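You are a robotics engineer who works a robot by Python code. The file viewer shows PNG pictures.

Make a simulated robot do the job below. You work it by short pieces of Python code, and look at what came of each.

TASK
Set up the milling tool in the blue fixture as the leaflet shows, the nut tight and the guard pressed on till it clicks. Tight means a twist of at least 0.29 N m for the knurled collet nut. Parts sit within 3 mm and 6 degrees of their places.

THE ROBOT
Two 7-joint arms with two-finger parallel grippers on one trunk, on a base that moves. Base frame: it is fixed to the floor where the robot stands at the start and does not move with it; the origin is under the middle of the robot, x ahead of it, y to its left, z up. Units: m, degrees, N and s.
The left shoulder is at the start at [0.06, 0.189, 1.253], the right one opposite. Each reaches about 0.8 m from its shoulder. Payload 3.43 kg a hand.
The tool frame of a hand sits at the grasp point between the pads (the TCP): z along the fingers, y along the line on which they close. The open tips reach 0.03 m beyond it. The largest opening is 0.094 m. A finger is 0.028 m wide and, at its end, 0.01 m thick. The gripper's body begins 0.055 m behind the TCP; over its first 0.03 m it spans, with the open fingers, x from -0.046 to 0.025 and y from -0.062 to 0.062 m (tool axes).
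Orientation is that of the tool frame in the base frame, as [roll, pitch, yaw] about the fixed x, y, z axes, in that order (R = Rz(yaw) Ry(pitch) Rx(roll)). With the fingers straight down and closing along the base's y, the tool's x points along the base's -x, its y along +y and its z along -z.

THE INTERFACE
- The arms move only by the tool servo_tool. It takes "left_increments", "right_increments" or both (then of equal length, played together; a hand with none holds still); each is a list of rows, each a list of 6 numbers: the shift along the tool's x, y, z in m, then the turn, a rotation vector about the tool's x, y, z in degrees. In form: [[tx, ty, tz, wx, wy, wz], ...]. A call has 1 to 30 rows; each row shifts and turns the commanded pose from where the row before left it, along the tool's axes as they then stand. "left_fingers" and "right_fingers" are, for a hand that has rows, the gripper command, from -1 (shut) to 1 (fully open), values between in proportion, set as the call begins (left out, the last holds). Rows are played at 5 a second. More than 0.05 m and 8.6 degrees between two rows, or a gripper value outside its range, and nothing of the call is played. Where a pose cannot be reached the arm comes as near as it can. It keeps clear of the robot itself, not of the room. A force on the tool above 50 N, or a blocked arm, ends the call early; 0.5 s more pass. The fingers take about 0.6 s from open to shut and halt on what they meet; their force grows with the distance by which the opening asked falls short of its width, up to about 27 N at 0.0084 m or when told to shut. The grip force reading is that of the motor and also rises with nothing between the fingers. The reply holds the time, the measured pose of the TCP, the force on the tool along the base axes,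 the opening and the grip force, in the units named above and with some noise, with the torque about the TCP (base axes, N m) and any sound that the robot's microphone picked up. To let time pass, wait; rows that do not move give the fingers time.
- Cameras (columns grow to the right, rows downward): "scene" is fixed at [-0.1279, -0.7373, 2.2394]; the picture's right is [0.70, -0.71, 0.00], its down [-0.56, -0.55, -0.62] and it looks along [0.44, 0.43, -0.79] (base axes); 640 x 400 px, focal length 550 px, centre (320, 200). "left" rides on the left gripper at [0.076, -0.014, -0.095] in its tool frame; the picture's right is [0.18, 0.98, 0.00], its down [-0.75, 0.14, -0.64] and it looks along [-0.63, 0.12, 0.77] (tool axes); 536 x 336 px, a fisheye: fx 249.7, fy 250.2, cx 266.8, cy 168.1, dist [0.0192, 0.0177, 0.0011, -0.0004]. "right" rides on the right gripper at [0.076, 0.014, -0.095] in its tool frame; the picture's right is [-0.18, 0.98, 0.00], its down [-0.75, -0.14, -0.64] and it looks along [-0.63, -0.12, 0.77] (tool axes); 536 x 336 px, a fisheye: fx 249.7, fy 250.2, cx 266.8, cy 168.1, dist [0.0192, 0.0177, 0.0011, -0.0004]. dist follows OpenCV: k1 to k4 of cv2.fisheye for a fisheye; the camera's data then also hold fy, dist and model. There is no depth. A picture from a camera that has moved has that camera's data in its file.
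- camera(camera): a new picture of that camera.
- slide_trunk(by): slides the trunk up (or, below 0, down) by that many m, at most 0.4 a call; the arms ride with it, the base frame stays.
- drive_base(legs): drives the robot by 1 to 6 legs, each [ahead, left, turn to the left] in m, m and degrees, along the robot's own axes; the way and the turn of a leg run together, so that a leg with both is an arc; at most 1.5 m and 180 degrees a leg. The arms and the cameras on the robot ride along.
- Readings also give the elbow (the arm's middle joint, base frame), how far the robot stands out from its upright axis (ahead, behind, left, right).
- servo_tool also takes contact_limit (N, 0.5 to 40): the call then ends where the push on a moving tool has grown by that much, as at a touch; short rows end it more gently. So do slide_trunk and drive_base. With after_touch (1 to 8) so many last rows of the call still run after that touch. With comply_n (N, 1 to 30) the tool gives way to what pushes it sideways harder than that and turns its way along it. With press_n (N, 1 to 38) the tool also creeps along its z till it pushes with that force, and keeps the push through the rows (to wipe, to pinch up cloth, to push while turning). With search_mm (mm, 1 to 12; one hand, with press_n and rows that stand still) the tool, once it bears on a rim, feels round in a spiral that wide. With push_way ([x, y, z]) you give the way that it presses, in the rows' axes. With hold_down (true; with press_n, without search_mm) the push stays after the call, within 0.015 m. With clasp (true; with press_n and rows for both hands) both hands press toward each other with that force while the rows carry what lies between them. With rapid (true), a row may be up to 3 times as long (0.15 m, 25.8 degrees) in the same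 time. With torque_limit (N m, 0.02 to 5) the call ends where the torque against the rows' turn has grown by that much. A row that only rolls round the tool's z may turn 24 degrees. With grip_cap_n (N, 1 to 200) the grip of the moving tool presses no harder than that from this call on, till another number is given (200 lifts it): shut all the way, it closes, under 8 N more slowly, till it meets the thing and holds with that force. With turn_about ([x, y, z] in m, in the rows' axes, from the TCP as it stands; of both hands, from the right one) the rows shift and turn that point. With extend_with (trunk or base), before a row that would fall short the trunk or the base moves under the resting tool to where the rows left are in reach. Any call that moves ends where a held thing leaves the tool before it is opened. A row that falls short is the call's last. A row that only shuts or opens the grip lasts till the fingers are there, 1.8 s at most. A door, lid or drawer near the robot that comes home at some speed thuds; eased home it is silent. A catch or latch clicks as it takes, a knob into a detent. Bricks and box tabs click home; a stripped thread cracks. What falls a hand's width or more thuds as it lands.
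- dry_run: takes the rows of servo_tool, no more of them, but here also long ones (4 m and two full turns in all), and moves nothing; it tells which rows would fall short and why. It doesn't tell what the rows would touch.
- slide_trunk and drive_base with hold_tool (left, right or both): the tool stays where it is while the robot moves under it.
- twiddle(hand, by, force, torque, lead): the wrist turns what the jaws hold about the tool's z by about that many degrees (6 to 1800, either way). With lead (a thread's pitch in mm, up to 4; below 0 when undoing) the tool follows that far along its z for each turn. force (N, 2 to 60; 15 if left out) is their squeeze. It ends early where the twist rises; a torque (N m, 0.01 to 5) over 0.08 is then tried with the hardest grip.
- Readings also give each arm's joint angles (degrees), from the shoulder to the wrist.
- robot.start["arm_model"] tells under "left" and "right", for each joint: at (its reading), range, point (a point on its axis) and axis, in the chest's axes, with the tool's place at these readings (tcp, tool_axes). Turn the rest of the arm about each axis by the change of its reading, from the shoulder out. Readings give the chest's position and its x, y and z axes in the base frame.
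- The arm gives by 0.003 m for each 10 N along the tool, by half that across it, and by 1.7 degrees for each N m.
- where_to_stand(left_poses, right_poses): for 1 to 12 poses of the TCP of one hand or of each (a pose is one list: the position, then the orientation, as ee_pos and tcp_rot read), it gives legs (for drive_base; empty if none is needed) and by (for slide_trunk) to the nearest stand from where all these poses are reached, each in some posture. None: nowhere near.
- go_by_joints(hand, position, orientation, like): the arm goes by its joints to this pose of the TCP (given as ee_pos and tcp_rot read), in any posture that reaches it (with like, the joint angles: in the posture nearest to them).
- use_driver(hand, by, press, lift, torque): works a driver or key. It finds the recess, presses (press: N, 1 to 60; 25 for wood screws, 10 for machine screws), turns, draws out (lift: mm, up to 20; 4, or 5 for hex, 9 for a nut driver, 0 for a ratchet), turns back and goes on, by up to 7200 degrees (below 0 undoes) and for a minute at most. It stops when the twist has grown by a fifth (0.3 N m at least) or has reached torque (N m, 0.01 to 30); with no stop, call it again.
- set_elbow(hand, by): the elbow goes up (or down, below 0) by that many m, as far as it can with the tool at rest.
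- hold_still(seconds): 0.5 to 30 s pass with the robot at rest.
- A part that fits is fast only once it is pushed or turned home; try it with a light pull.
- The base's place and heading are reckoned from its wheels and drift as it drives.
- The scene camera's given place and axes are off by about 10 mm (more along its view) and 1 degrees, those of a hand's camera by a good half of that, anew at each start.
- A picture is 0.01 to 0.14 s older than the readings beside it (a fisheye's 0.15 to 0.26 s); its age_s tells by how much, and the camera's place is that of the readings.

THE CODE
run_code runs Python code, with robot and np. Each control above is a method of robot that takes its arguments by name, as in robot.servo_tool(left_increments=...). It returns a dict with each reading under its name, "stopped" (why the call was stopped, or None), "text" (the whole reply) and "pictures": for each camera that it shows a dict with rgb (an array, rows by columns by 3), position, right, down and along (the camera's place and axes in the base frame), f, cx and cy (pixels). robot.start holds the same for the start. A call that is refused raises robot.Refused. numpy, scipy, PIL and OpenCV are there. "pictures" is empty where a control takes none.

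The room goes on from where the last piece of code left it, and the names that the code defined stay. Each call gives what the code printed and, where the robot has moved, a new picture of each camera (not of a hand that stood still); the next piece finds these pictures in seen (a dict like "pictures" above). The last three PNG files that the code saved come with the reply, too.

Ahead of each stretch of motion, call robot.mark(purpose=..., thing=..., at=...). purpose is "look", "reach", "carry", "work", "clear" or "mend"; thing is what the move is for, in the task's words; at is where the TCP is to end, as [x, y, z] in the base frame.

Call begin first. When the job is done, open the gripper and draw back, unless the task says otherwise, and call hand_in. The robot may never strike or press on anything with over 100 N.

Request:
begin()

```text
The code runs in /workdir/runs/start0.
clock: 0.0
left_ee_pos: [0.3366, 0.0929, 1.1047]
left_tcp_rot: [180.0, -0.1, -180.0]
left_contact_force: [0.0, 0.4, 0.3]
left_ft_torque: [-0.02, 0.02, -0.01]
left_finger_gap: 0.0939
left_finger_force: 0.1
left_joint angles: [-19.0, 5.7, 25.8, 118.8, 0.0, 29.8, 19.0]
left_elbow: [0.1815, 0.1438, 1.5291]
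right_ee_pos: [0.3513, -0.2191, 1.151]
right_tcp_rot: [180.0, -0.2, -179.9]
right_contact_force: [0.4, -0.6, -0.2]
right_ft_torque: [-0.03, 0.03, 0.01]
right_finger_gap: 0.0942
right_finger_force: 0.1
right_joint angles: [5.9, 4.7, 14.3, 123.0, 0.0, 38.0, -5.9]
right_elbow: [0.1576, -0.1986, 1.5489]
trunk travel left (down, up): [-0.825, 0.165]
robot x, y, heading: [0.0005, -0.0018, 0.2]
stands out: [0.397, 0.23, 0.272, 0.281]
chest position: [0.0019, -0.0008, 1.2522]
chest axes: [[1.0, 0.0, -0.001], [0.0, 1.0, 0.0003], [0.001, -0.0003, 1.0]]
at 0 s; pictures: scene, right, left
```

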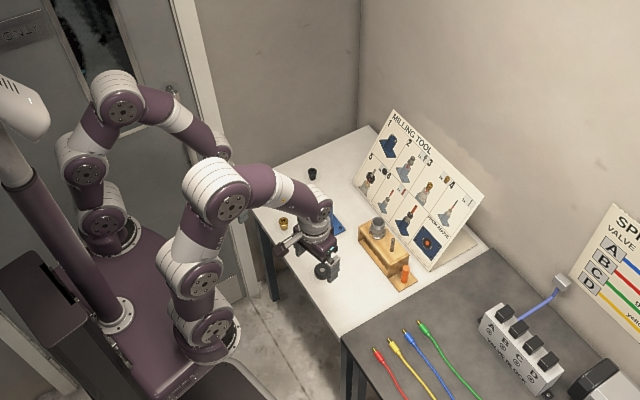

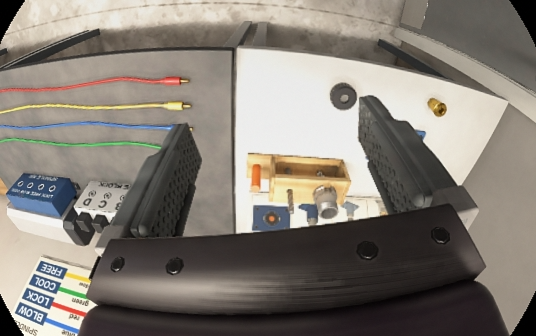

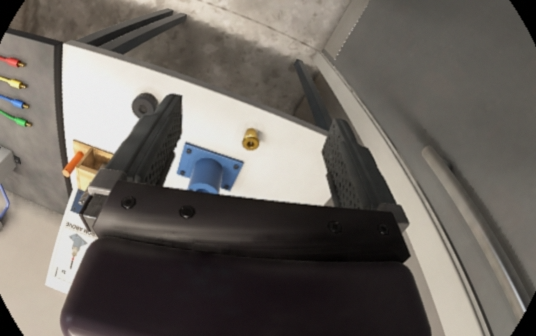

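```python
import cv2, json
from PIL import Image
S=robot.start
print(S.keys())
for k,v in S['pictures'].items():
    print(k,{a:b for a,b in v.items() if a!='rgb'}, v['rgb'].shape)
print(S['arm_model'])
def save(im,name,box=None,sc=4):
    a=im if box is None else im[box[1]:box[3],box[0]:box[2]]
    a=cv2.resize(a,None,fx=sc,fy=sc,interpolation=cv2.INTER_CUBIC)
    Image.fromarray(a).save(name)
P=S['pictures']
save(P['scene']['rgb'],'a.png',(340,100,500,300),6)
save(P['scene']['rgb'],'b.png',(250,140,440,310),6)
save(P['right']['rgb'],'c.png',(220,60,480,240),4)
```

```text
dict_keys(['stopped', 'text', 'clock', 'left_ee_pos', 'left_tcp_rot', 'left_contact_force', 'left_ft_torque', 'left_finger_gap', 'left_finger_force', 'left_joint angles', 'left_elbow', 'right_ee_pos', 'right_tcp_rot', 'right_contact_force', 'right_ft_torque', 'right_finger_gap', 'right_finger_force', 'right_joint angles', 'right_elbow', 'trunk travel left (down, up)', 'robot x, y, heading', 'stands out', 'chest position', 'chest axes', 'pictures', 'arm_model'])
scene {'position': array([-0.1279, -0.7373,  2.2394]), 'right': array([ 0.7033, -0.7109,  0.    ]), 'down': array([-0.5588, -0.5529, -0.6181]), 'along': array([ 0.4394,  0.4347, -0.7861]), 'f': 549.5, 'cx': 320.0, 'cy': 200.0, 'age_s': 0.108} (400, 640, 3)
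right {'position': array([ 0.2756, -0.2051,  1.2466]), 'right': array([ 1.853e-01,  9.827e-01, -2.000e-04]), 'down': array([ 0.7533, -0.1418,  0.6422]), 'along': array([ 0.6311, -0.1191, -0.7666]), 'f': 249.7, 'cx': 266.8, 'cy': 168.1, 'fy': 250.2, 'dist': array([ 0.0192,  0.0177,  0.0011, -0.0004]), 'model': 'fisheye', 'age_s': 0.21} (336, 536, 3)
left {'position': array([0.2604, 0.0786, 1.2015]), 'right': array([-1.836e-01,  9.830e-01, -8.000e-04]), 'down': array([0.754 , 0.1414, 0.6415]), 'along': array([ 0.6307,  0.1171, -0.7671]), 'f': 249.7, 'cx': 266.8, 'cy': 168.1, 'fy': 250.2, 'dist': array([ 0.0192,  0.0177,  0.0011, -0.0004]), 'model': 'fisheye', 'age_s': 0.207} (336, 536, 3)
{'left': {'at': [-19.01, 5.69, 25.78, 118.77, 0.0, 29.77, 19.01], 'range': [[-129.0, 129.0], [-18.0, 155.0], [-26.0, 95.0], [2.0, 147.0], [-164.0, 164.0], [-115.0, 55.0], [-172.0, 172.0]], 'point': [[0.0589, 0.1892, -0.0996], [0.0588, 0.1892, 0.0004], [0.0735, 0.1842, 0.1584], [0.1797, 0.1476, 0.2758], [0.2488, 0.1238, 0.218], [0.3353, 0.094, 0.0584], [0.3354, 0.094, -0.0116]], 'axis': [[-0.001, 0.0003, 1.0], [0.3257, 0.9455, 0.0], [0.3257, 0.9455, 0.0], [0.3257, 0.9455, 0.0], [-0.4702, 0.162, 0.8676], [0.3257, 0.9455, 0.0], [-0.0009, 0.0003, 1.0]], 'slides': [False, False, False, False, False, False, False], 'tcp': [0.3355, 0.0939, -0.1466], 'tool_axes': [[-1.0, 0.0001, -0.0009], [0.0001, 1.0, -0.0003], [0.0009, -0.0003, -1.0]]}, 'right': {'at': [5.92, 4.71, 14.3, 123.0, -0.01, 37.99, -5.92], 'range': [[-129.0, 129.0], [-18.0, 155.0], [-26.0, 95.0], [2.0, 147.0], [-164.0, 164.0], [-115.0, 55.0], [-172.0, 172.0]], 'point': [[0.0589, -0.1884, -0.0995], [0.0588, -0.1884, 0.0005], [0.0716, -0.1897, 0.1588], [0.1555, -0.1984, 0.2976], [0.2357, -0.2067, 0.2509], [0.3485, -0.2185, 0.106], [0.3485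, -0.2185, 0.036]], 'axis': [[0.001, -0.0003, -1.0], [0.1032, 0.9947, -0.0002], [0.1032, 0.9947, -0.0002], [0.1032, 0.9947, -0.0002], [0.613, -0.0638, -0.7875], [0.1031, 0.9947, -0.0003], [0.0009, -0.0004, -1.0]], 'slides': [False, False, False, False, False, False, False], 'tcp': [0.3487, -0.2185, -0.099], 'tool_axes': [[-1.0, -0.0001, -0.0009], [-0.0001, 1.0, -0.0004], [0.0009, -0.0004, -1.0]]}}
at 0 s; pictures: a.png, b.png, c.png
```

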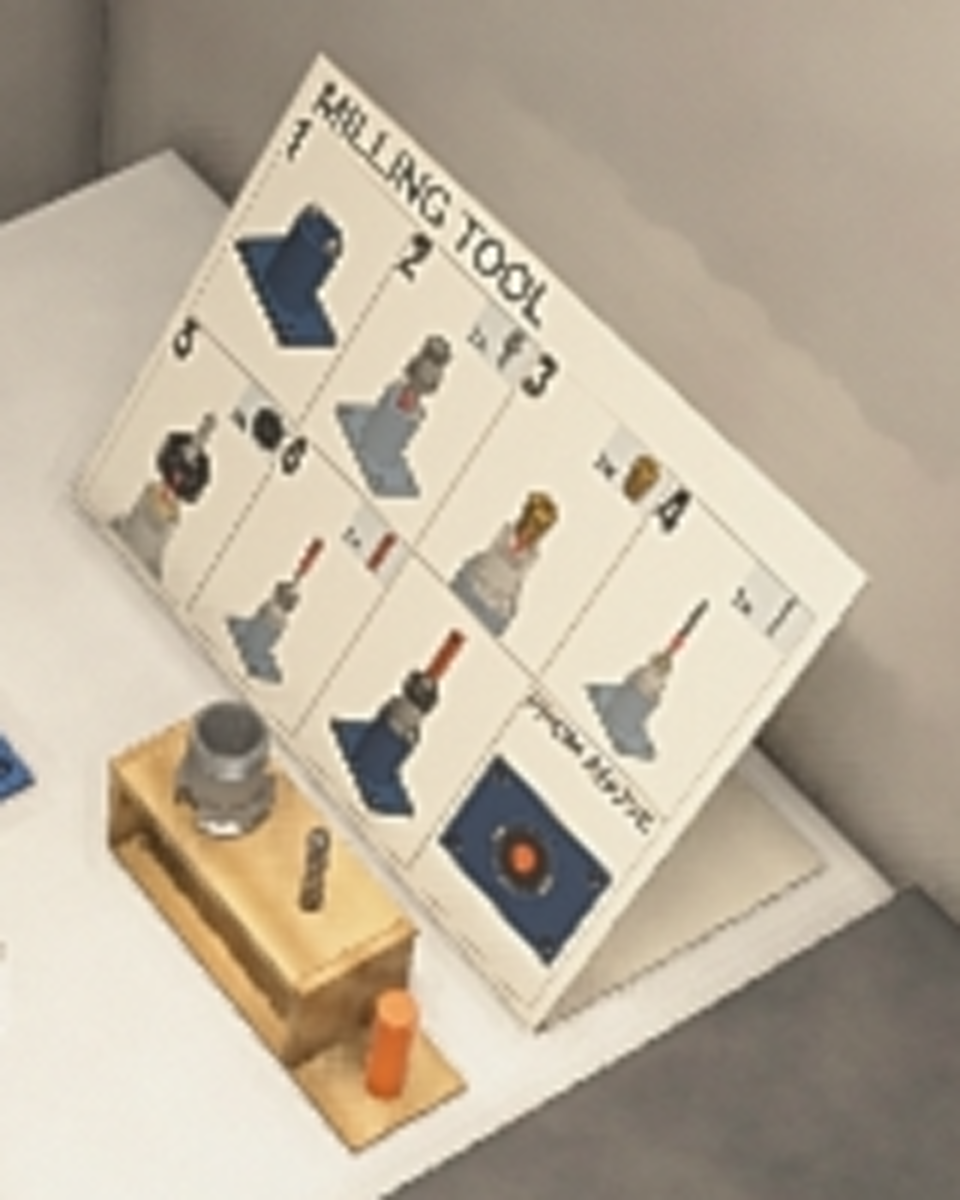

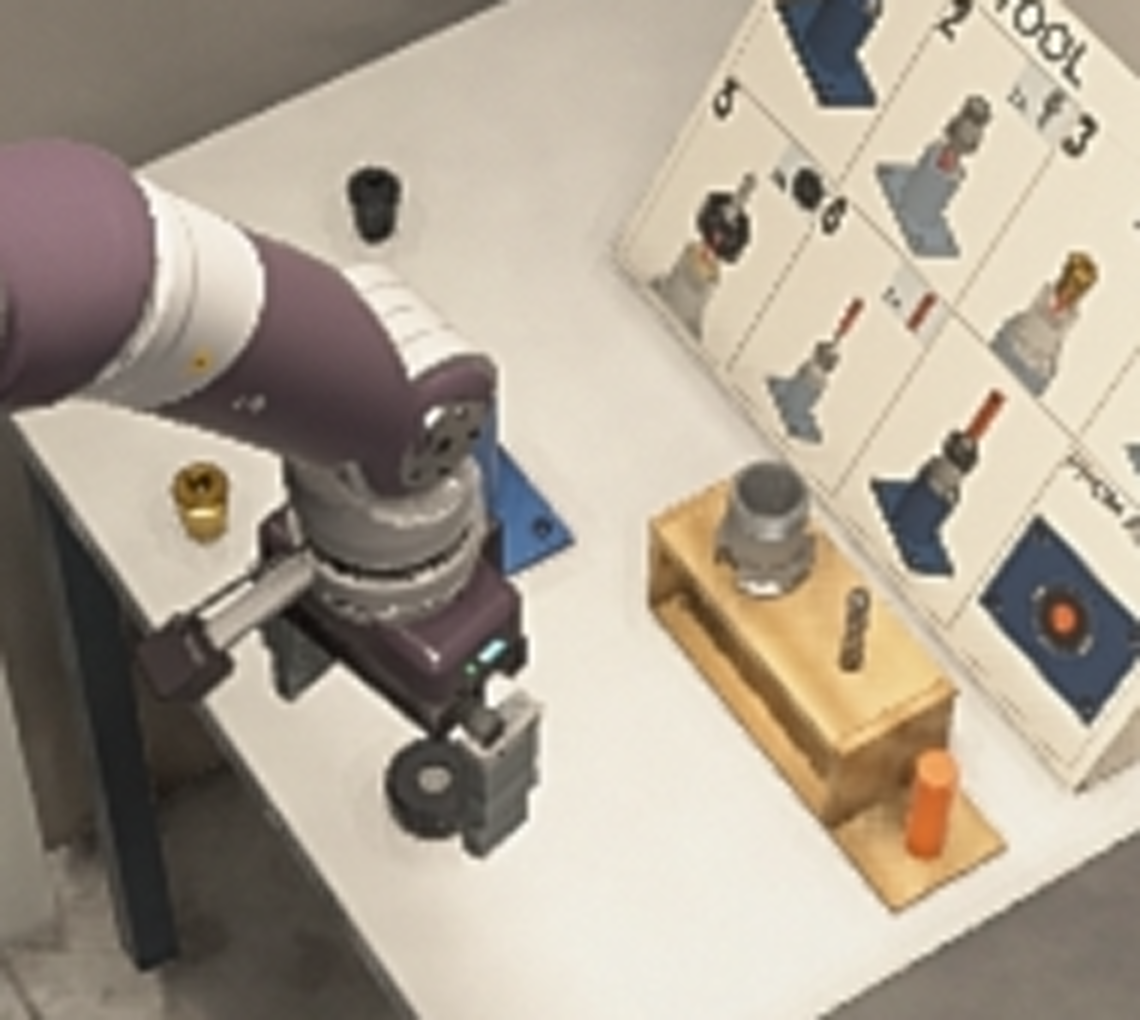

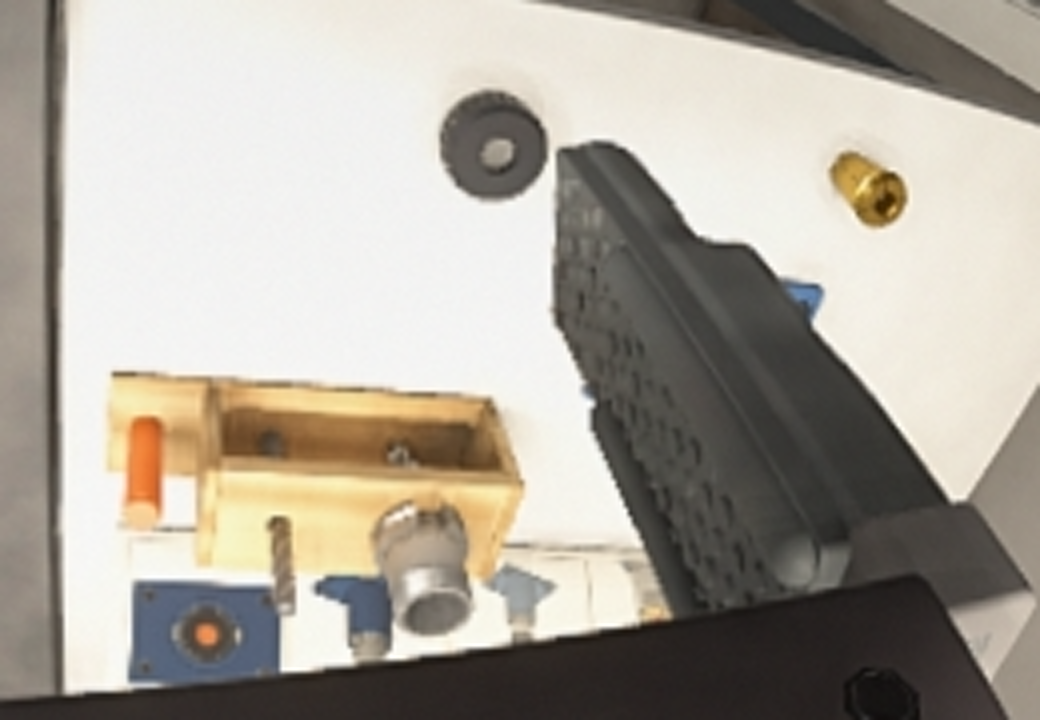

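```python
from scipy.spatial.transform import Rotation as Rot
def avgcam(name,n=6):
    ims=[];c=None
    for i in range(n):
        r=robot.camera(camera=name); c=r['pictures'][name]; ims.append(c['rgb'].astype(np.float32))
    c=dict(c); c['rgb']=np.clip(np.mean(ims,0),0,255).astype(np.uint8); return c
def ray(c,u,v):
    if c.get('model')=='fisheye':
        K=np.array([[c['f'],0,c['cx']],[0,c['fy'],c['cy']],[0,0,1.]])
        x,y=cv2.fisheye.undistortPoints(np.array([[[u,v]]],float),K,np.array(c['dist'],float))[0,0]
    else:
        x=(u-c['cx'])/c['f'];y=(v-c['cy'])/c['f']
    d=x*np.array(c['right'])+y*np.array(c['down'])+np.array(c['along'])
    return np.array(c['position'],float),d/np.linalg.norm(d)
def proj(c,p):
    p=np.atleast_2d(p)-c['position']
    q=np.stack([p@c['right'],p@c['down'],p@c['along']],1)
    if c.get('model')=='fisheye':
        r=np.hypot(q[:,0],q[:,1])+1e-12;th=np.arctan2(r,q[:,2]);k=c['dist']
        td=th*(1+k[0]*th**2+k[1]*th**4+k[2]*th**6+k[3]*th**8)
        return np.stack([c['cx']+c['f']*td*q[:,0]/r,c['cy']+c['fy']*td*q[:,1]/r],1)
    return np.stack([c['cx']+c['f']*q[:,0]/q[:,2],c['cy']+c['f']*q[:,1]/q[:,2]],1)
def tri(*obs):
    A=np.zeros((3,3));b=np.zeros(3);rs=[]
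    for c,u,v in obs:
        o,d=ray(c,u,v);M=np.eye(3)-np.outer(d,d);A+=M;b+=M@o;rs.append((o,M))
    p=np.linalg.solve(A,b)
    return p.round(4),[round(float(np.linalg.norm(M@(p-o))),4) for o,M in rs]
def onz(c,u,v,z):
    o,d=ray(c,u,v);return (o+d*(z-o[2])/d[2]).round(4)
sc0=avgcam('scene',10);r0=avgcam('right',6);l0=avgcam('left',6)
src=np.float32([[340+322/6,100+52/6],[340+870/6,100+578/6],[340+535/6,100+1030/6],[340+73/6,100+492/6]])-0.42
dst=np.float32([[0,0],[1400,0],[1400,1000],[0,1000]])
H=cv2.getPerspectiveTransform(src,dst)
Image.fromarray(cv2.warpPerspective(sc0['rgb'],H,(1400,1000),flags=cv2.INTER_LANCZOS4)).save('a.png')
save(l0['rgb'],'b.png',(40,70,300,230),5)
save(r0['rgb'],'c.png',(230,140,390,240),8)
```

```text
at 0 s; pictures: a.png, b.png, c.png
```

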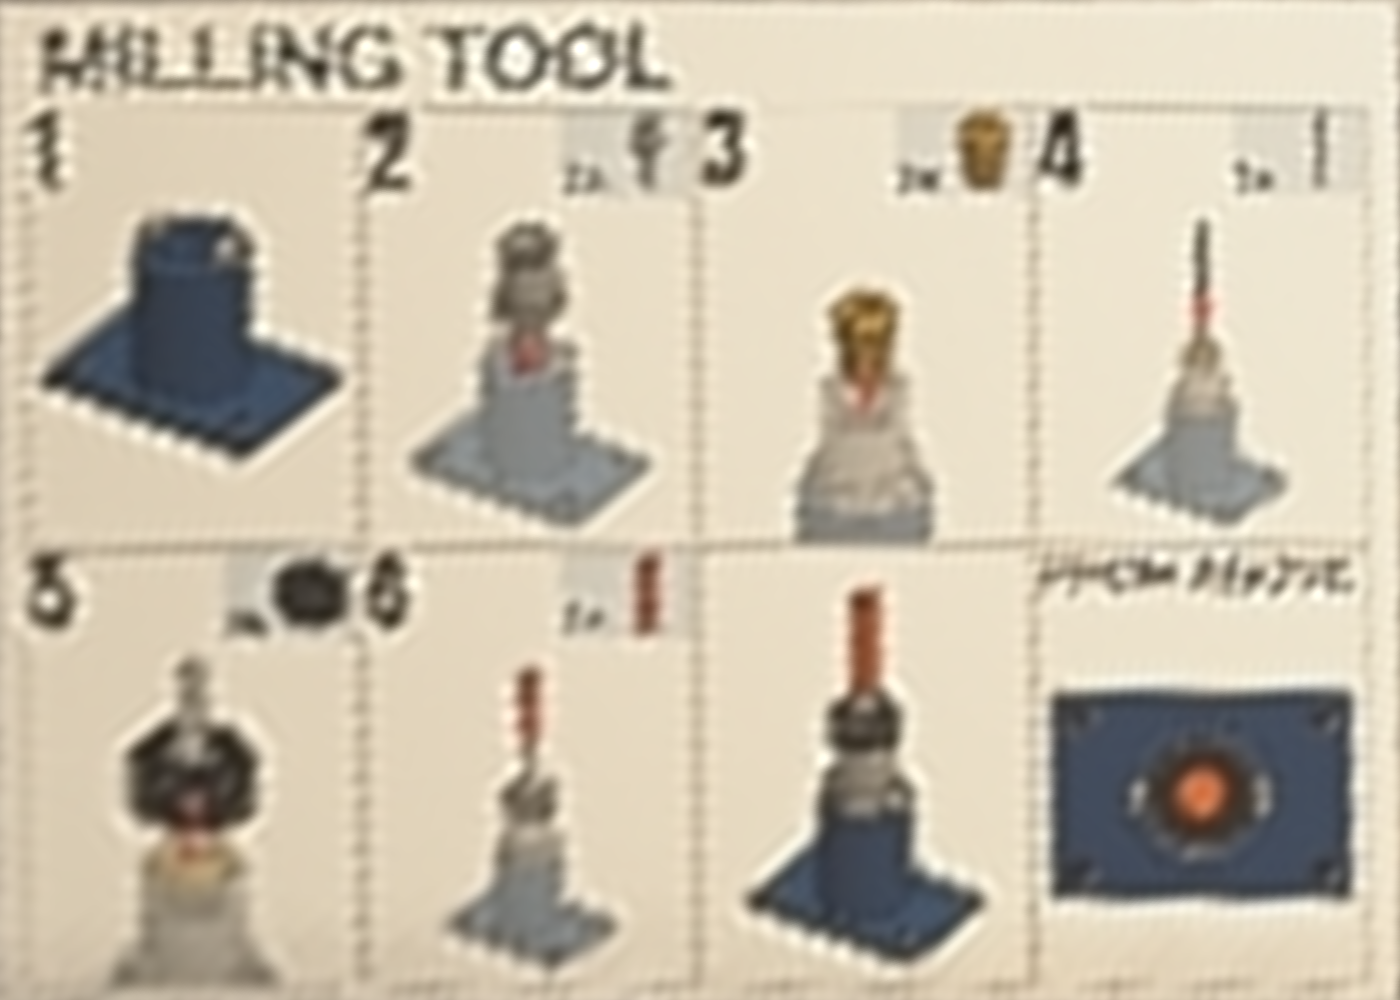

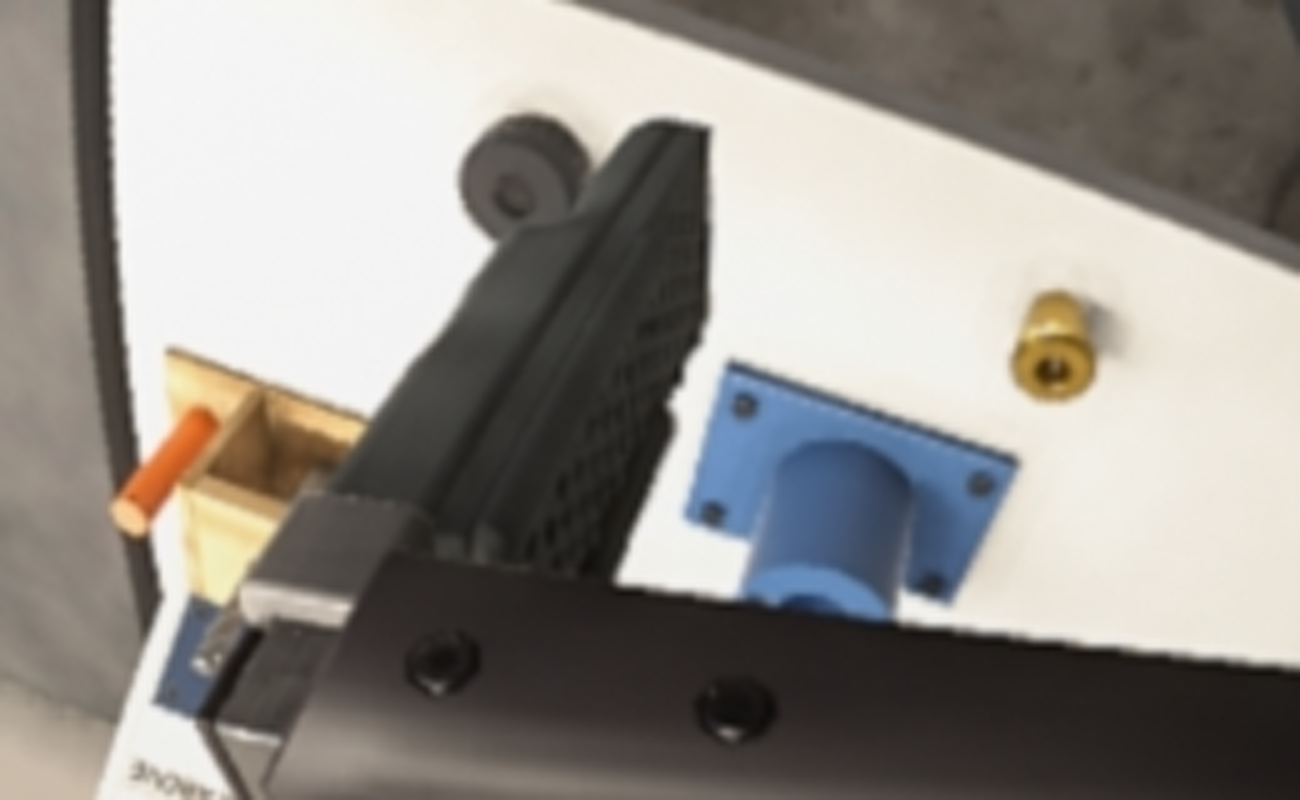

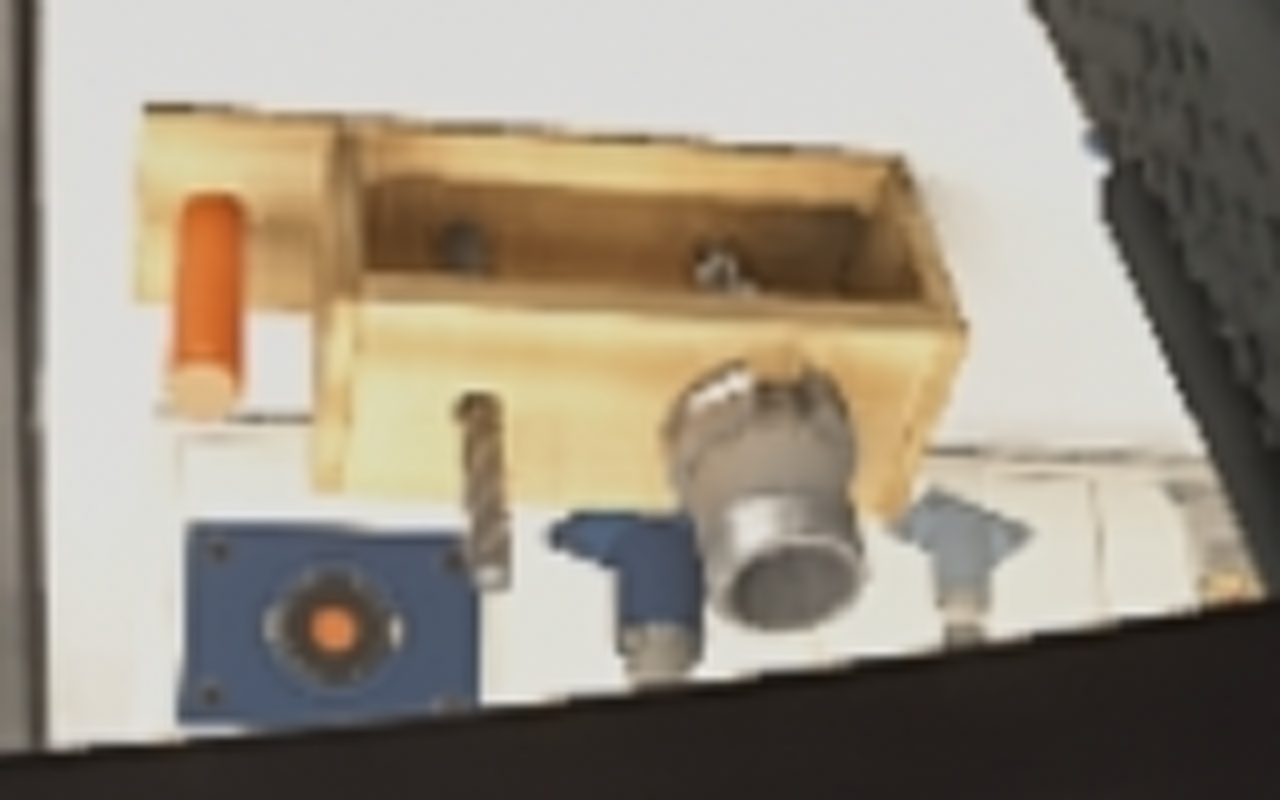

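```python
def C(x0,y0,s): return lambda x,y:(x0+(x+.5)/s-.5,y0+(y+.5)/s-.5)
Sa=C(340,100,6);Sb=C(250,140,6);Rc=C(220,60,4);Lb=C(40,70,5);R8=C(230,140,8)
print('guard top',tri((sc0,*Sa(397,1007)),(r0,*R8(202,390)),(l0,*Lb(130,517))),tri((r0,*R8(202,390)),(l0,*Lb(130,517))))
print('collet top',tri((sc0,*Sb(201,485)),(r0,*Rc(884,199)),(l0,*Lb(1053,368))),tri((r0,*Rc(884,199)),(l0,*Lb(1053,368))))
print('nut top',tri((sc0,*Sb(432,778)),(r0,*Rc(496,152)),(l0,*Lb(513,193))),tri((r0,*Rc(496,152)),(l0,*Lb(513,193))))
print('holder top',tri((sc0,*Sa(230,728)),(r0,*R8(790,587))))
print('cutter top',tri((sc0,*Sa(319,835)),(r0,*R8(491,577)),(l0,*Lb(206,662))),tri((r0,*R8(491,577)),(l0,*Lb(206,662))))
print('cutter foot',tri((sc0,*Sa(311,902)),(r0,*R8(478,410))))
print('stand corner',tri((sc0,*Sa(357,1150)),(r0,*R8(143,105)),(l0,*Lb(168,350))),tri((r0,*R8(143,105)),(l0,*Lb(168,350))))
print('stand top corner',tri((sc0,*Sa(300,990)),(r0,*R8(325,300)),(l0,*Lb(185,487))),tri((r0,*R8(325,300)),(l0,*Lb(185,487))))
print('stand top corner2',tri((sc0,*Sa(110,765)),(r0,*R8(965,327))))
print('plate corner',tri((r0,*Rc(822,287)),(l0,*Lb(1018,462))))
print('plate corner b',tri((sc0,*Sb(573,540)),(l0,*Lb(687,520))))
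```

```text
guard top (array([ 0.6466, -0.3166,  0.8544]), [0.0091, 0.0144, 0.0068]) (array([ 0.6211, -0.296 ,  0.8811]), [0.0029, 0.0029])
collet top (array([0.5161, 0.0904, 0.8364]), [0.0237, 0.0207, 0.0071]) (array([0.5017, 0.0947, 0.86  ]), [0.0067, 0.0067])
nut top (array([ 0.4895, -0.1144,  0.8021]), [0.0177, 0.0214, 0.0049]) (array([ 0.4714, -0.102 ,  0.8371]), [0.0034, 0.0034])
holder top (array([ 0.6939, -0.1631,  0.9032]), [0.015, 0.015])
cutter top (array([ 0.6637, -0.2436,  0.9144]), [0.0114, 0.0157, 0.0051]) (array([ 0.6407, -0.2283,  0.9351]), [0.005, 0.005])
cutter foot (array([ 0.6881, -0.2376,  0.826 ]), [0.0119, 0.0119])
stand corner (array([ 0.6091, -0.3312,  0.775 ]), [0.0095, 0.0166, 0.0089]) (array([ 0.5801, -0.3055,  0.8132]), [0.0017, 0.0017])
stand top corner (array([ 0.6219, -0.2764,  0.8526]), [0.0088, 0.0131, 0.0055]) (array([ 0.6014, -0.2604,  0.8759]), [0.0026, 0.0026])
stand top corner2 (array([ 0.6749, -0.1017,  0.8333]), [0.0178, 0.0178])
plate corner (array([0.5718, 0.0892, 0.8272]), [0.0081, 0.0081])
plate corner b (array([ 0.6693, -0.0655,  0.7672]), [0.004, 0.004])
at 0 s; pictures: none, as the robot has not moved
```

```python
r=robot.camera(camera='right');print(r.keys());print(r['text'])
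ps=np.array([robot.camera(camera='right')['pictures']['right']['position'] for i in range(6)]);print(ps)
R0=np.diag([-1.,1,-1])
def Ry(yaw): return Rot.from_euler('z',yaw,degrees=True).as_matrix()@R0
def eul(R): return Rot.from_matrix(R).as_euler('xyz',degrees=True)
last=dict(S)
def pose(h,r=None):
    r=r or last
    return np.array(r[h+'_ee_pos'],float),Rot.from_euler('xyz',r[h+'_tcp_rot'],degrees=True).as_matrix()
def yawof(R):
    M=R@R0.T;return np.degrees(np.arctan2(M[1,0],M[0,0]))
def rows_from(p,R,Ps,Rs):
    rows=[]
    for q,Q in zip(Ps,Rs):
        rows.append([*(R.T@(q-p)),*Rot.from_matrix(R.T@Q).as_rotvec(degrees=True)]);p,R=q,Q
    return [[float(x) for x in r] for r in rows]
def path(h,wps,n=None,step=0.035,astep=7.0,blend=0.03,start=None):
    # wps: list of (pos, yaw or R); rounded corners, eased speed
    p,R=start or pose(h)
    P=[p]+[np.array(w[0],float) for w in wps];Q=[R]+[(Ry(w[1]) if np.isscalar(w[1]) else w[1]) for w in wps]
    V=[np.zeros(3)]
    for a,b in zip(Q[:-1],Q[1:]): V.append(V[-1]+Rot.from_matrix(b@a.T).as_rotvec(degrees=True))
    X=np.hstack([np.array(P),np.array(V)*step/astep])
    L=[max(np.linalg.norm(d[:3]),np.linalg.norm(d[3:]),1e-6) for d in np.diff(X,axis=0)]
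    pts=[X[0]]
    for i in range(1,len(X)-1):
        b=min(blend,L[i-1]/2,L[i]/2);a0=X[i]+(X[i-1]-X[i])*b/L[i-1];a1=X[i]+(X[i+1]-X[i])*b/L[i]
        for t in np.linspace(0,1,9): pts.append((1-t)**2*a0+2*t*(1-t)*X[i]+t*t*a1)
    pts.append(X[-1]);pts=np.array(pts)
    d=np.diff(pts,axis=0);s=np.r_[0,np.cumsum(np.maximum(np.linalg.norm(d[:,:3],axis=1),np.linalg.norm(d[:,3:],axis=1))+1e-9)]
    if n is None: n=max(2,int(np.ceil(s[-1]/step))+2)
    w=np.minimum(1,np.minimum(np.arange(n)+.7,n-np.arange(n)-.5)/2.0);u=np.cumsum(w)/w.sum()*s[-1]
    Y=np.stack([np.interp(u,s,pts[:,k]) for k in range(6)],1)
    Ps=list(Y[:,:3]);Rs=[Rot.from_rotvec(y[3:]*astep/step,degrees=True).as_matrix()@R for y in Y];Rs[-1]=Q[-1]
    return rows_from(p,R,Ps,Rs)
def show(r):
    for h in('left','right'):
        if h+'_ee_pos' in r:
            p,R=pose(h,r);print(h,p,'yaw %.1f'%yawof(R),r[h+'_tcp_rot'],'F',r.get(h+'_contact_force'),'T',r.get(h+'_ft_torque'),'gap',r.get(h+'_finger_gap'),r.get(h+'_finger_force'))
    print('stopped',r['stopped'],'clock',r.get('clock'),{k:v for k,v in r.items() if k not in S and k!='pictures'})
def upd(r):
    last.update({k:v for k,v in r.items() if k!='pictures'});show(r);return r
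def gcmd(gap): return float(np.clip(gap/0.094*2-1,-1,1))
def move(left=None,right=None,lf=None,rf=None,step=0.035,blend=0.03,n=None,dry=False,**kw):
    W={h:w for h,w in(('left',left),('right',right)) if w is not None}
    n=n or max(len(path(h,w,step=step,blend=blend)) for h,w in W.items())
    a={h+'_increments':path(h,w,n=n,step=step,blend=blend) for h,w in W.items()}
    if dry: print(n,robot.dry_run(**a)['text']);return
    if lf is not None:a['left_fingers']=lf
    if rf is not None:a['right_fingers']=rf
    return upd(robot.servo_tool(**a,**kw))
move(right=[((0.52,-0.17,1.10),0),((0.67,-0.15,1.02),-10),((0.67,-0.15,0.91),-10)],dry=True)
move(right=[((0.62,0.02,1.06),90),((0.62,0.02,0.92),90)],dry=True)
move(left=[((0.50,0.09,1.0),0),((0.50,0.09,0.83),0),((0.5,0.09,1.0),0),((0.62,0.02,1.0),0)],dry=True)
```

```text
dict_keys(['stopped', 'text', 'taken', 'pictures'])
taken
[[ 0.2756 -0.2051  1.2466]
 [ 0.2756 -0.2051  1.2466]
 [ 0.2756 -0.2051  1.2466]
 [ 0.2756 -0.2051  1.2466]
 [ 0.2756 -0.2051  1.2466]
 [ 0.2756 -0.2051  1.2466]]
16 right hand would fall short: row 10, 11, 12 (row 10: joint 6 at its end (1 is at the shoulder); short by 0.031 m and 2.0 degrees; no clear posture reaches the last pose from here; it does with the base 0.1 m ahead and 0.0 to the left; it does with the tool turned by [17.0, -25.0, 0.0] degrees about the base axes; with extend_with the robot looks for a place from which the rows are in reach)
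19 right hand would fall short: row 12, 13, 14 (row 12: joint 6 at its end (1 is at the shoulder); short by 0.025 m and 6.0 degrees; no clear posture reaches the last pose from here; it does with the base 0.1 m ahead and 0.0 to the left; it does with the tool turned by [0.0, -30.0, 0.0] degrees about the base axes; with extend_with the robot looks for a place from which the rows are in reach)
20 left hand would fall short: row 19, 20 (row 19: joint 6 at its end (1 is at the shoulder); short by 0.025 m and 0.0 degrees; no clear posture reaches the last pose from here; it does with the base 0.1 m ahead and 0.0 to the left; it does with the tool turned by [0.0, -15.0, 0.0] degrees about the base axes; with extend_with the robot looks for a place from which the rows are in reach)
at 0 s; pictures: scene
```

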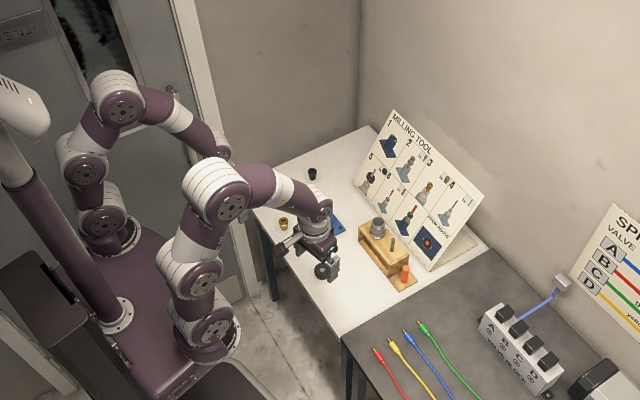

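```python
save(sc0['rgb'],'a.png',(0,200,400,400),3.5)
for nm,uv,z in [('table near right corner',(340,337),.79),('table left',(253,212),.79),('leg foot L',(275,300),0)]: print(nm,onz(sc0,*uv,z))
for z in (0.15,0.25,0.35): print(z,[onz(sc0,*uv,z) for uv in [(243,362),(272,392),(232,365)]])
print([onz(r0,*uv,.80) for uv in [(238,48),(380,52),(507,98)]],[onz(l0,*uv,.80) for uv in [(66,42),(200,88),(325,134)]])
def P6(p,yaw): return [*p,*eul(Ry(yaw))]
print(robot.where_to_stand(left_poses=[P6((0.505,0.093,0.82),0),P6((0.61,0.02,1.03),0)],right_poses=[P6((0.68,-0.155,0.89),0),P6((0.68,-0.155,1.05),0),P6((0.62,0.02,1.08),90),P6((0.62,0.02,0.92),90),P6((0.48,-0.105,0.82),0),P6((0.64,-0.31,0.86),0)])['text'])
```

```text
table near right corner [ 0.3742 -0.3196  0.79  ]
table left [0.491  0.1859 0.79  ]
leg foot L [0.5702 0.2404 0.    ]
0.15 [array([0.2521, 0.0639, 0.15  ]), array([ 0.2531, -0.1042,  0.15  ]), array([0.2139, 0.0852, 0.15  ])]
0.25 [array([0.2339, 0.0256, 0.25  ]), array([ 0.2348, -0.1345,  0.25  ]), array([0.1976, 0.0459, 0.25  ])]
0.35 [array([ 0.2157, -0.0128,  0.35  ]), array([ 0.2166, -0.1648,  0.35  ]), array([0.1812, 0.0065, 0.35  ])]
[array([ 0.3634, -0.2733,  0.8   ]), array([ 0.4065, -0.0161,  0.8   ]), array([0.529 , 0.3646, 0.8   ])] [array([ 0.3621, -0.2782,  0.8   ]), array([ 0.4347, -0.0066,  0.8   ]), array([0.4861, 0.2341, 0.8   ])]
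legs: [[0.225, 0.075, 0.0]]
by: 0.0
at 0 s; pictures: scene, a.png
```

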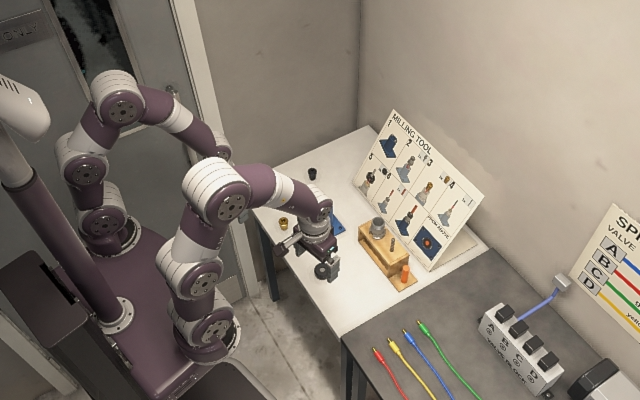

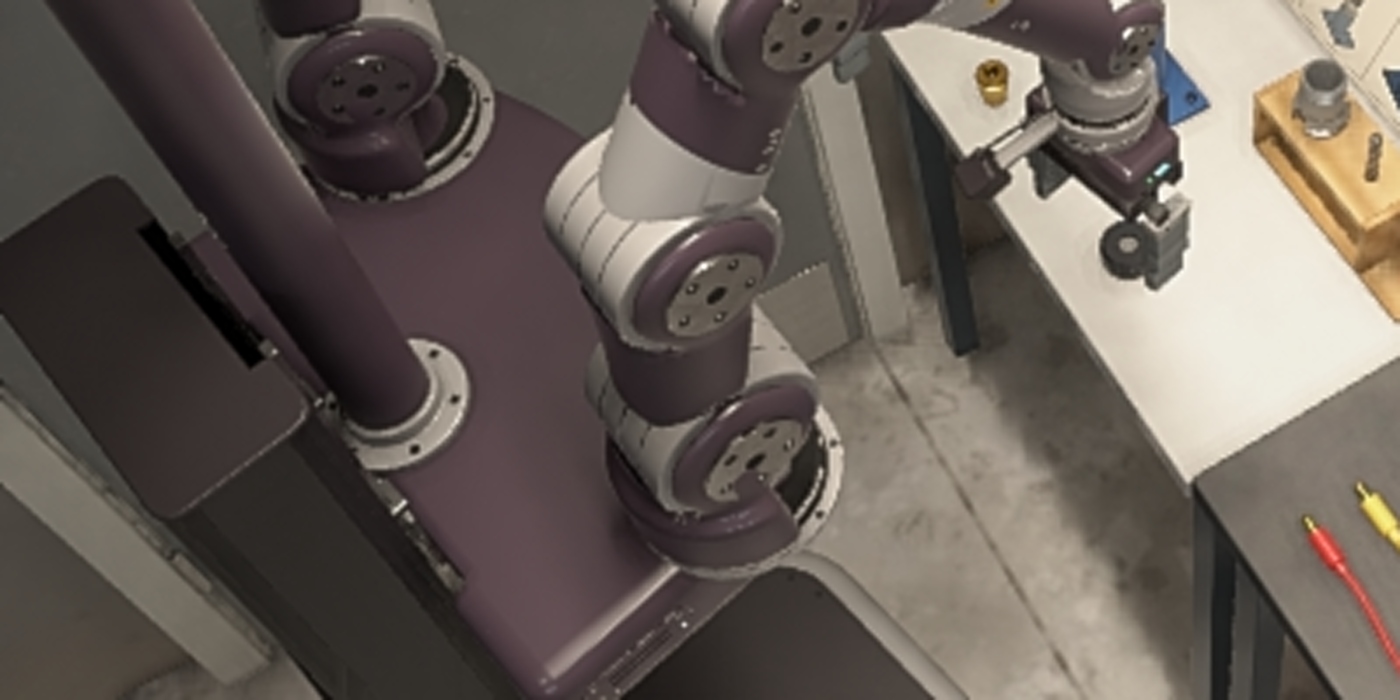

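```python
from scipy.optimize import least_squares
views={}
def addview(name,cam,c,r=None):
    c=dict(c);c['cam']=cam
    if cam!='scene': c['tcp']=pose(cam,r)
    views[name]=c
addview('s0','scene',sc0);addview('r0','right',r0,S);addview('l0','left',l0,S)
cal={'scene':np.zeros(6),'left':np.zeros(6),'right':np.zeros(6)}
def corr(c,x=None):
    x=cal[c['cam']] if x is None else x
    M=np.stack([c['right'],c['down'],c['along']],1);U,_,Vt=np.linalg.svd(M);M=U@Vt
    M2=M@Rot.from_rotvec(x[3:]).as_matrix()
    d=dict(c);d['position']=c['position']+M@x[:3];d['right'],d['down'],d['along']=M2.T;return d
obs={
'guard':[('s0',*Sa(397,1007)),('r0',*R8(202,390)),('l0',*Lb(130,517))],
'collet':[('s0',*Sb(201,485)),('r0',*Rc(884,199)),('l0',*Lb(1053,368))],
'nut':[('s0',*Sb(432,778)),('r0',*Rc(496,152)),('l0',*Lb(513,193))],
'holder':[('s0',*Sa(230,728)),('r0',*R8(790,587))],
'cutter':[('s0',*Sa(319,835)),('r0',*R8(491,577)),('l0',*Lb(206,662))],
'cutfoot':[('s0',*Sa(311,902)),('r0',*R8(478,410))],
'st0':[('s0',*Sa(357,1150)),('r0',*R8(143,105)),('l0',*Lb(168,350))],
'st1':[('s0',*Sa(300,990)),('r0',*R8(325,300)),('l0',*Lb(185,487))],
'st2':[('s0',*Sa(110,765)),('r0',*R8(965,327))],
'pl0':[('r0',*Rc(822,287)),('l0',*Lb(1018,462))],
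'pl1':[('s0',*Sb(573,540)),('l0',*Lb(687,520))],
'tc':[('s0',340,337),('r0',237,48.5),('l0',63,42)],
}
def BA(obs,verbose=True):
    names=list(obs);cams=['scene','left','right']
    P0=[tri(*[(corr(views[v]),a,b) for v,a,b in obs[n]])[0] for n in names]
    sig=np.r_[[.01,.01,.02],[.0175]*3,[.005]*3,[.009]*3,[.005]*3,[.009]*3]
    def res(x):
        cs={k:corr(v,x[6*cams.index(v['cam']):][:6]) for k,v in views.items()}
        out=[x[:18]/sig]
        for i,n in enumerate(names):
            for v,a,b in obs[n]: out.append((proj(cs[v],x[18+3*i:21+3*i])[0]-(a,b))/0.6)
        return np.concatenate(out)
    s=least_squares(res,np.r_[np.concatenate([cal[c] for c in cams]),np.ravel(P0)],loss='soft_l1',f_scale=2,x_scale=0.01)
    sd=np.sqrt(np.diag(np.linalg.inv(s.jac.T@s.jac)))
    for i,c in enumerate(cams):
        cal[c]=s.x[6*i:6*i+6];print(c,(cal[c][:3]*1e3).round(1),np.degrees(cal[c][3:]).round(2))
    pts={};k=18;rr=s.fun*.6
    for i,n in enumerate(names):
        pts[n]=s.x[18+3*i:21+3*i];m=2*len(obs[n])
        if verbose:print(n,pts[n].round(4),(sd[18+3*i:21+3*i]*1e3).round(1),np.hypot(*rr[k:k+m].reshape(-1,2).T).round(1))
        k+=m
    return pts
pts=BA(obs)
V=lambda n:corr(views[n])
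print('legs',onz(V('l0'),168,12,0),onz(V('l0'),183,17,0),onz(V('l0'),300,62,0),onz(V('s0'),275,300,0),onz(V('r0'),245,22,0))
print('door',onz(V('s0'),222,303,0),onz(V('s0'),250,297,0),onz(V('l0'),320,55,0),onz(V('l0'),360,2,0))
print('handle',tri((V('s0'),172,91),(V('l0'),505,275)))
save(l0['rgb'],'a.png',None,2.5);save(sc0['rgb'],'b.png',(100,20,320,330),4)
```

```text
scene [-3.9 -1.6  5.5] [ 0.59 -0.76  1.  ]
left [ 2.1  1.6 -3.1] [-0.46  0.    0.38]
right [-2.8 -0.7  4. ] [ 0.19 -0.26 -1.04]
guard [ 0.6241 -0.3004  0.8778] [7.6 6.  7.9] [0.1 0.1 0.1]
collet [0.51   0.0978 0.8437] [7.  5.5 9.4] [0.6 0.3 0.1]
nut [ 0.4763 -0.1064  0.8251] [5.9 4.8 8.2] [0.4 0.2 0.4]
holder [ 0.6617 -0.1589  0.9333] [8.7 5.2 8. ] [0.1 0.1]
cutter [ 0.6425 -0.2311  0.9332] [7.6 5.4 7.1] [0.1 0.6 0.7]
cutfoot [ 0.6428 -0.2316  0.8776] [8.3 5.6 8.6] [0.2 0.2]
st0 [ 0.587  -0.3137  0.8039] [7.5 6.2 9. ] [0.3 0.6 0.4]
st1 [ 0.6011 -0.2623  0.8758] [7.4 5.7 7.9] [0.8 1.1 0.5]
st2 [ 0.638  -0.1034  0.8748] [9.2 5.5 9.9] [0.2 0.1]
pl0 [0.581  0.0916 0.8115] [ 8.4  5.7 10.3] [0.2 0.2]
pl1 [ 0.6397 -0.0503  0.8095] [8.5 5.1 9.5] [0.2 0.2]
tc [ 0.3631 -0.2844  0.7989] [5.2 5.7 8.4] [0.6 0.5 0.4]
legs [ 0.4111 -0.3547  0.    ] [ 0.4313 -0.279   0.    ] [0.5705 0.3059 0.    ] [0.5636 0.299  0.    ] [ 0.3959 -0.3529  0.    ]
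door [0.3859 0.4626 0.    ] [0.4946 0.3934 0.    ] [0.5134 0.3933 0.    ] [0.2097 0.5101 0.    ]
handle (array([0.5072, 0.5667, 1.1051]), [0.0094, 0.0094])
at 0 s; pictures: a.png, b.png
```

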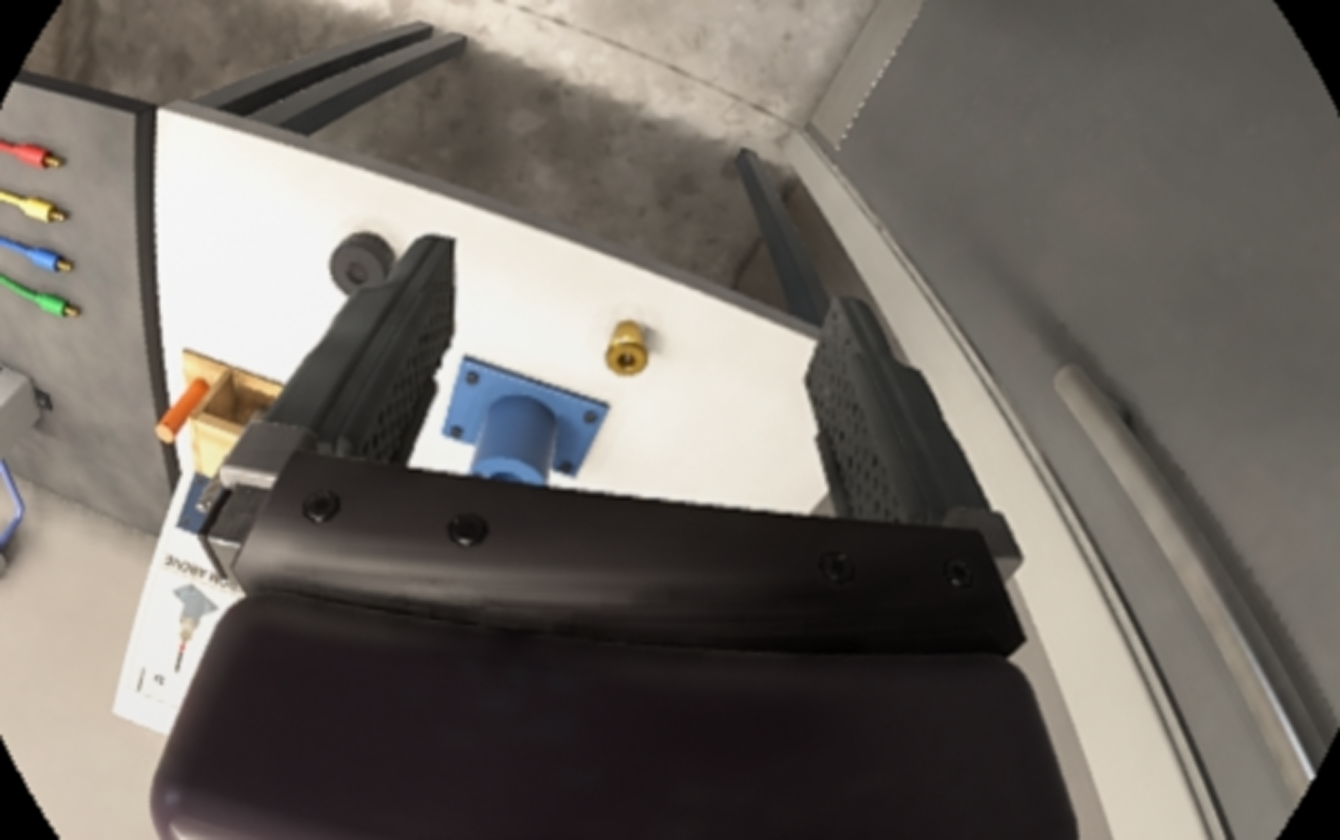

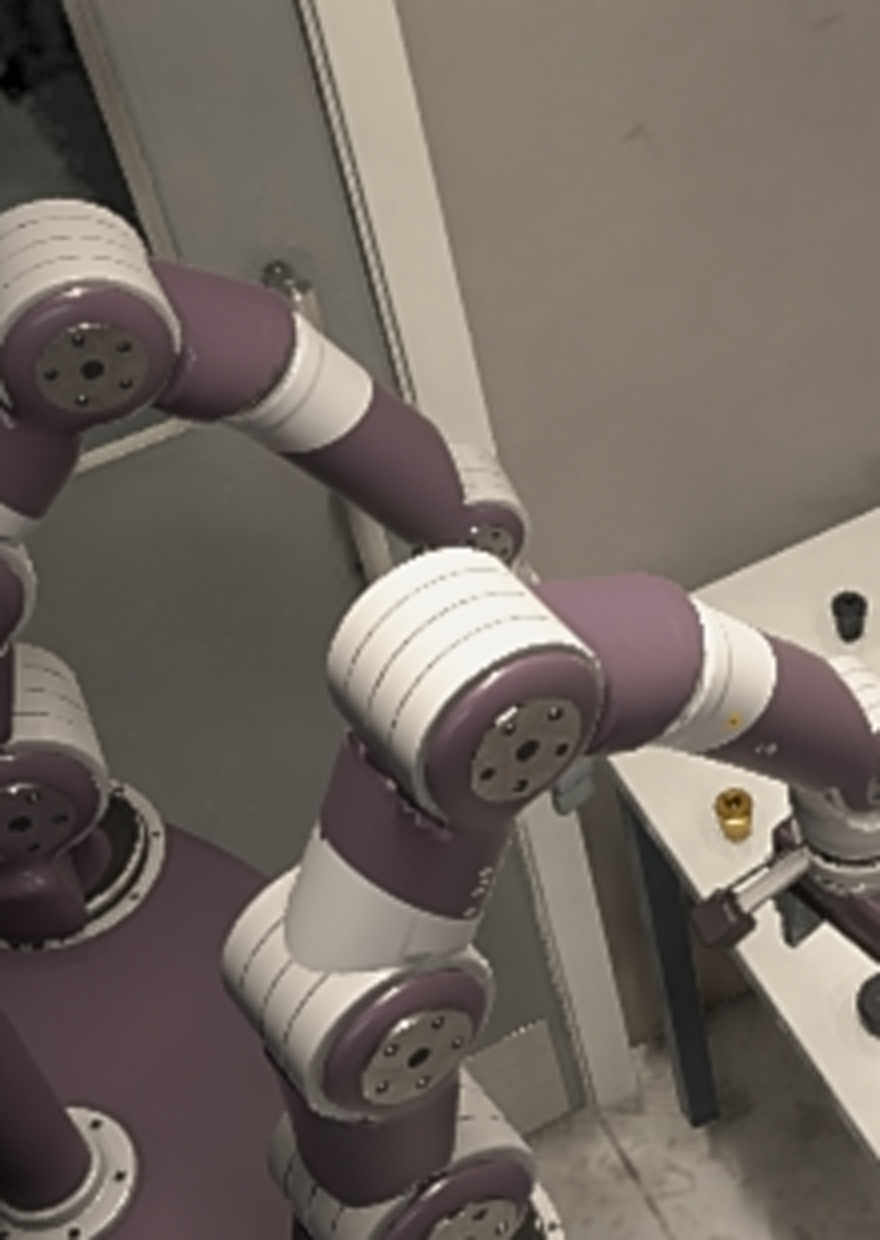

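```python
robot.mark(purpose='reach',thing='tool holder',at=[0.481,-0.179,1.151])
r=upd(robot.drive_base(legs=[[0.13,0.04,0]]));print(r['text'])
def snap(name,cam,n=5):
    c=avgcam(cam,n);addview(name,cam,c);return c
s1=snap('s1','scene',8);r1=snap('r1','right');l1=snap('l1','left')
save(r1['rgb'],'a.png',(200,40,480,240),5);save(l1['rgb'],'b.png',(30,20,330,220),4);save(s1['rgb'],'c.png',(250,140,440,310),6)
```

```text
left [0.4652 0.1316 1.1054] yaw -0.2 [179.9, 0.0, 179.8] F [0.4, 0.1, 0.0] T [0.01, -0.08, -0.01] gap 0.0939 0.0
right [ 0.4795 -0.1805  1.1533] yaw -0.1 [180.0, -0.1, 179.9] F [0.3, 0.0, -0.1] T [0.01, -0.02, 0.02] gap 0.0942 0.1
stopped None clock 2.0 {}
clock: 2.0
left_ee_pos: [0.4652, 0.1316, 1.1054]
left_tcp_rot: [179.9, 0.0, 179.8]
left_contact_force: [0.4, 0.1, 0.0]
left_ft_torque: [0.01, -0.08, -0.01]
left_finger_gap: 0.0939
left_finger_force: 0.0
left_joint angles: [-19.0, 5.6, 25.7, 118.8, 0.0, 29.9, 19.0]
left_elbow: [0.3095, 0.1876, 1.53]
right_ee_pos: [0.4795, -0.1805, 1.1533]
right_tcp_rot: [180.0, -0.1, 179.9]
right_contact_force: [0.3, 0.0, -0.1]
right_ft_torque: [0.01, -0.02, 0.02]
right_finger_gap: 0.0942
right_finger_force: 0.1
right_joint angles: [5.9, 4.7, 14.3, 123.0, 0.0, 38.0, -5.9]
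right_elbow: [0.2826, -0.1604, 1.5506]
trunk travel left (down, up): [-0.825, 0.165]
robot x, y, heading: [0.1309, 0.0352, 0.1]
stands out: [0.396, 0.262, 0.272, 0.281]
chest position: [0.1302, 0.0393, 1.2524]
chest axes: [[1.0, -0.004, -0.0007], [0.004, 1.0, 0.0003], [0.0007, -0.0003, 1.0]]
at 2 s; pictures: scene, right, left, a.png, b.png, c.png
```

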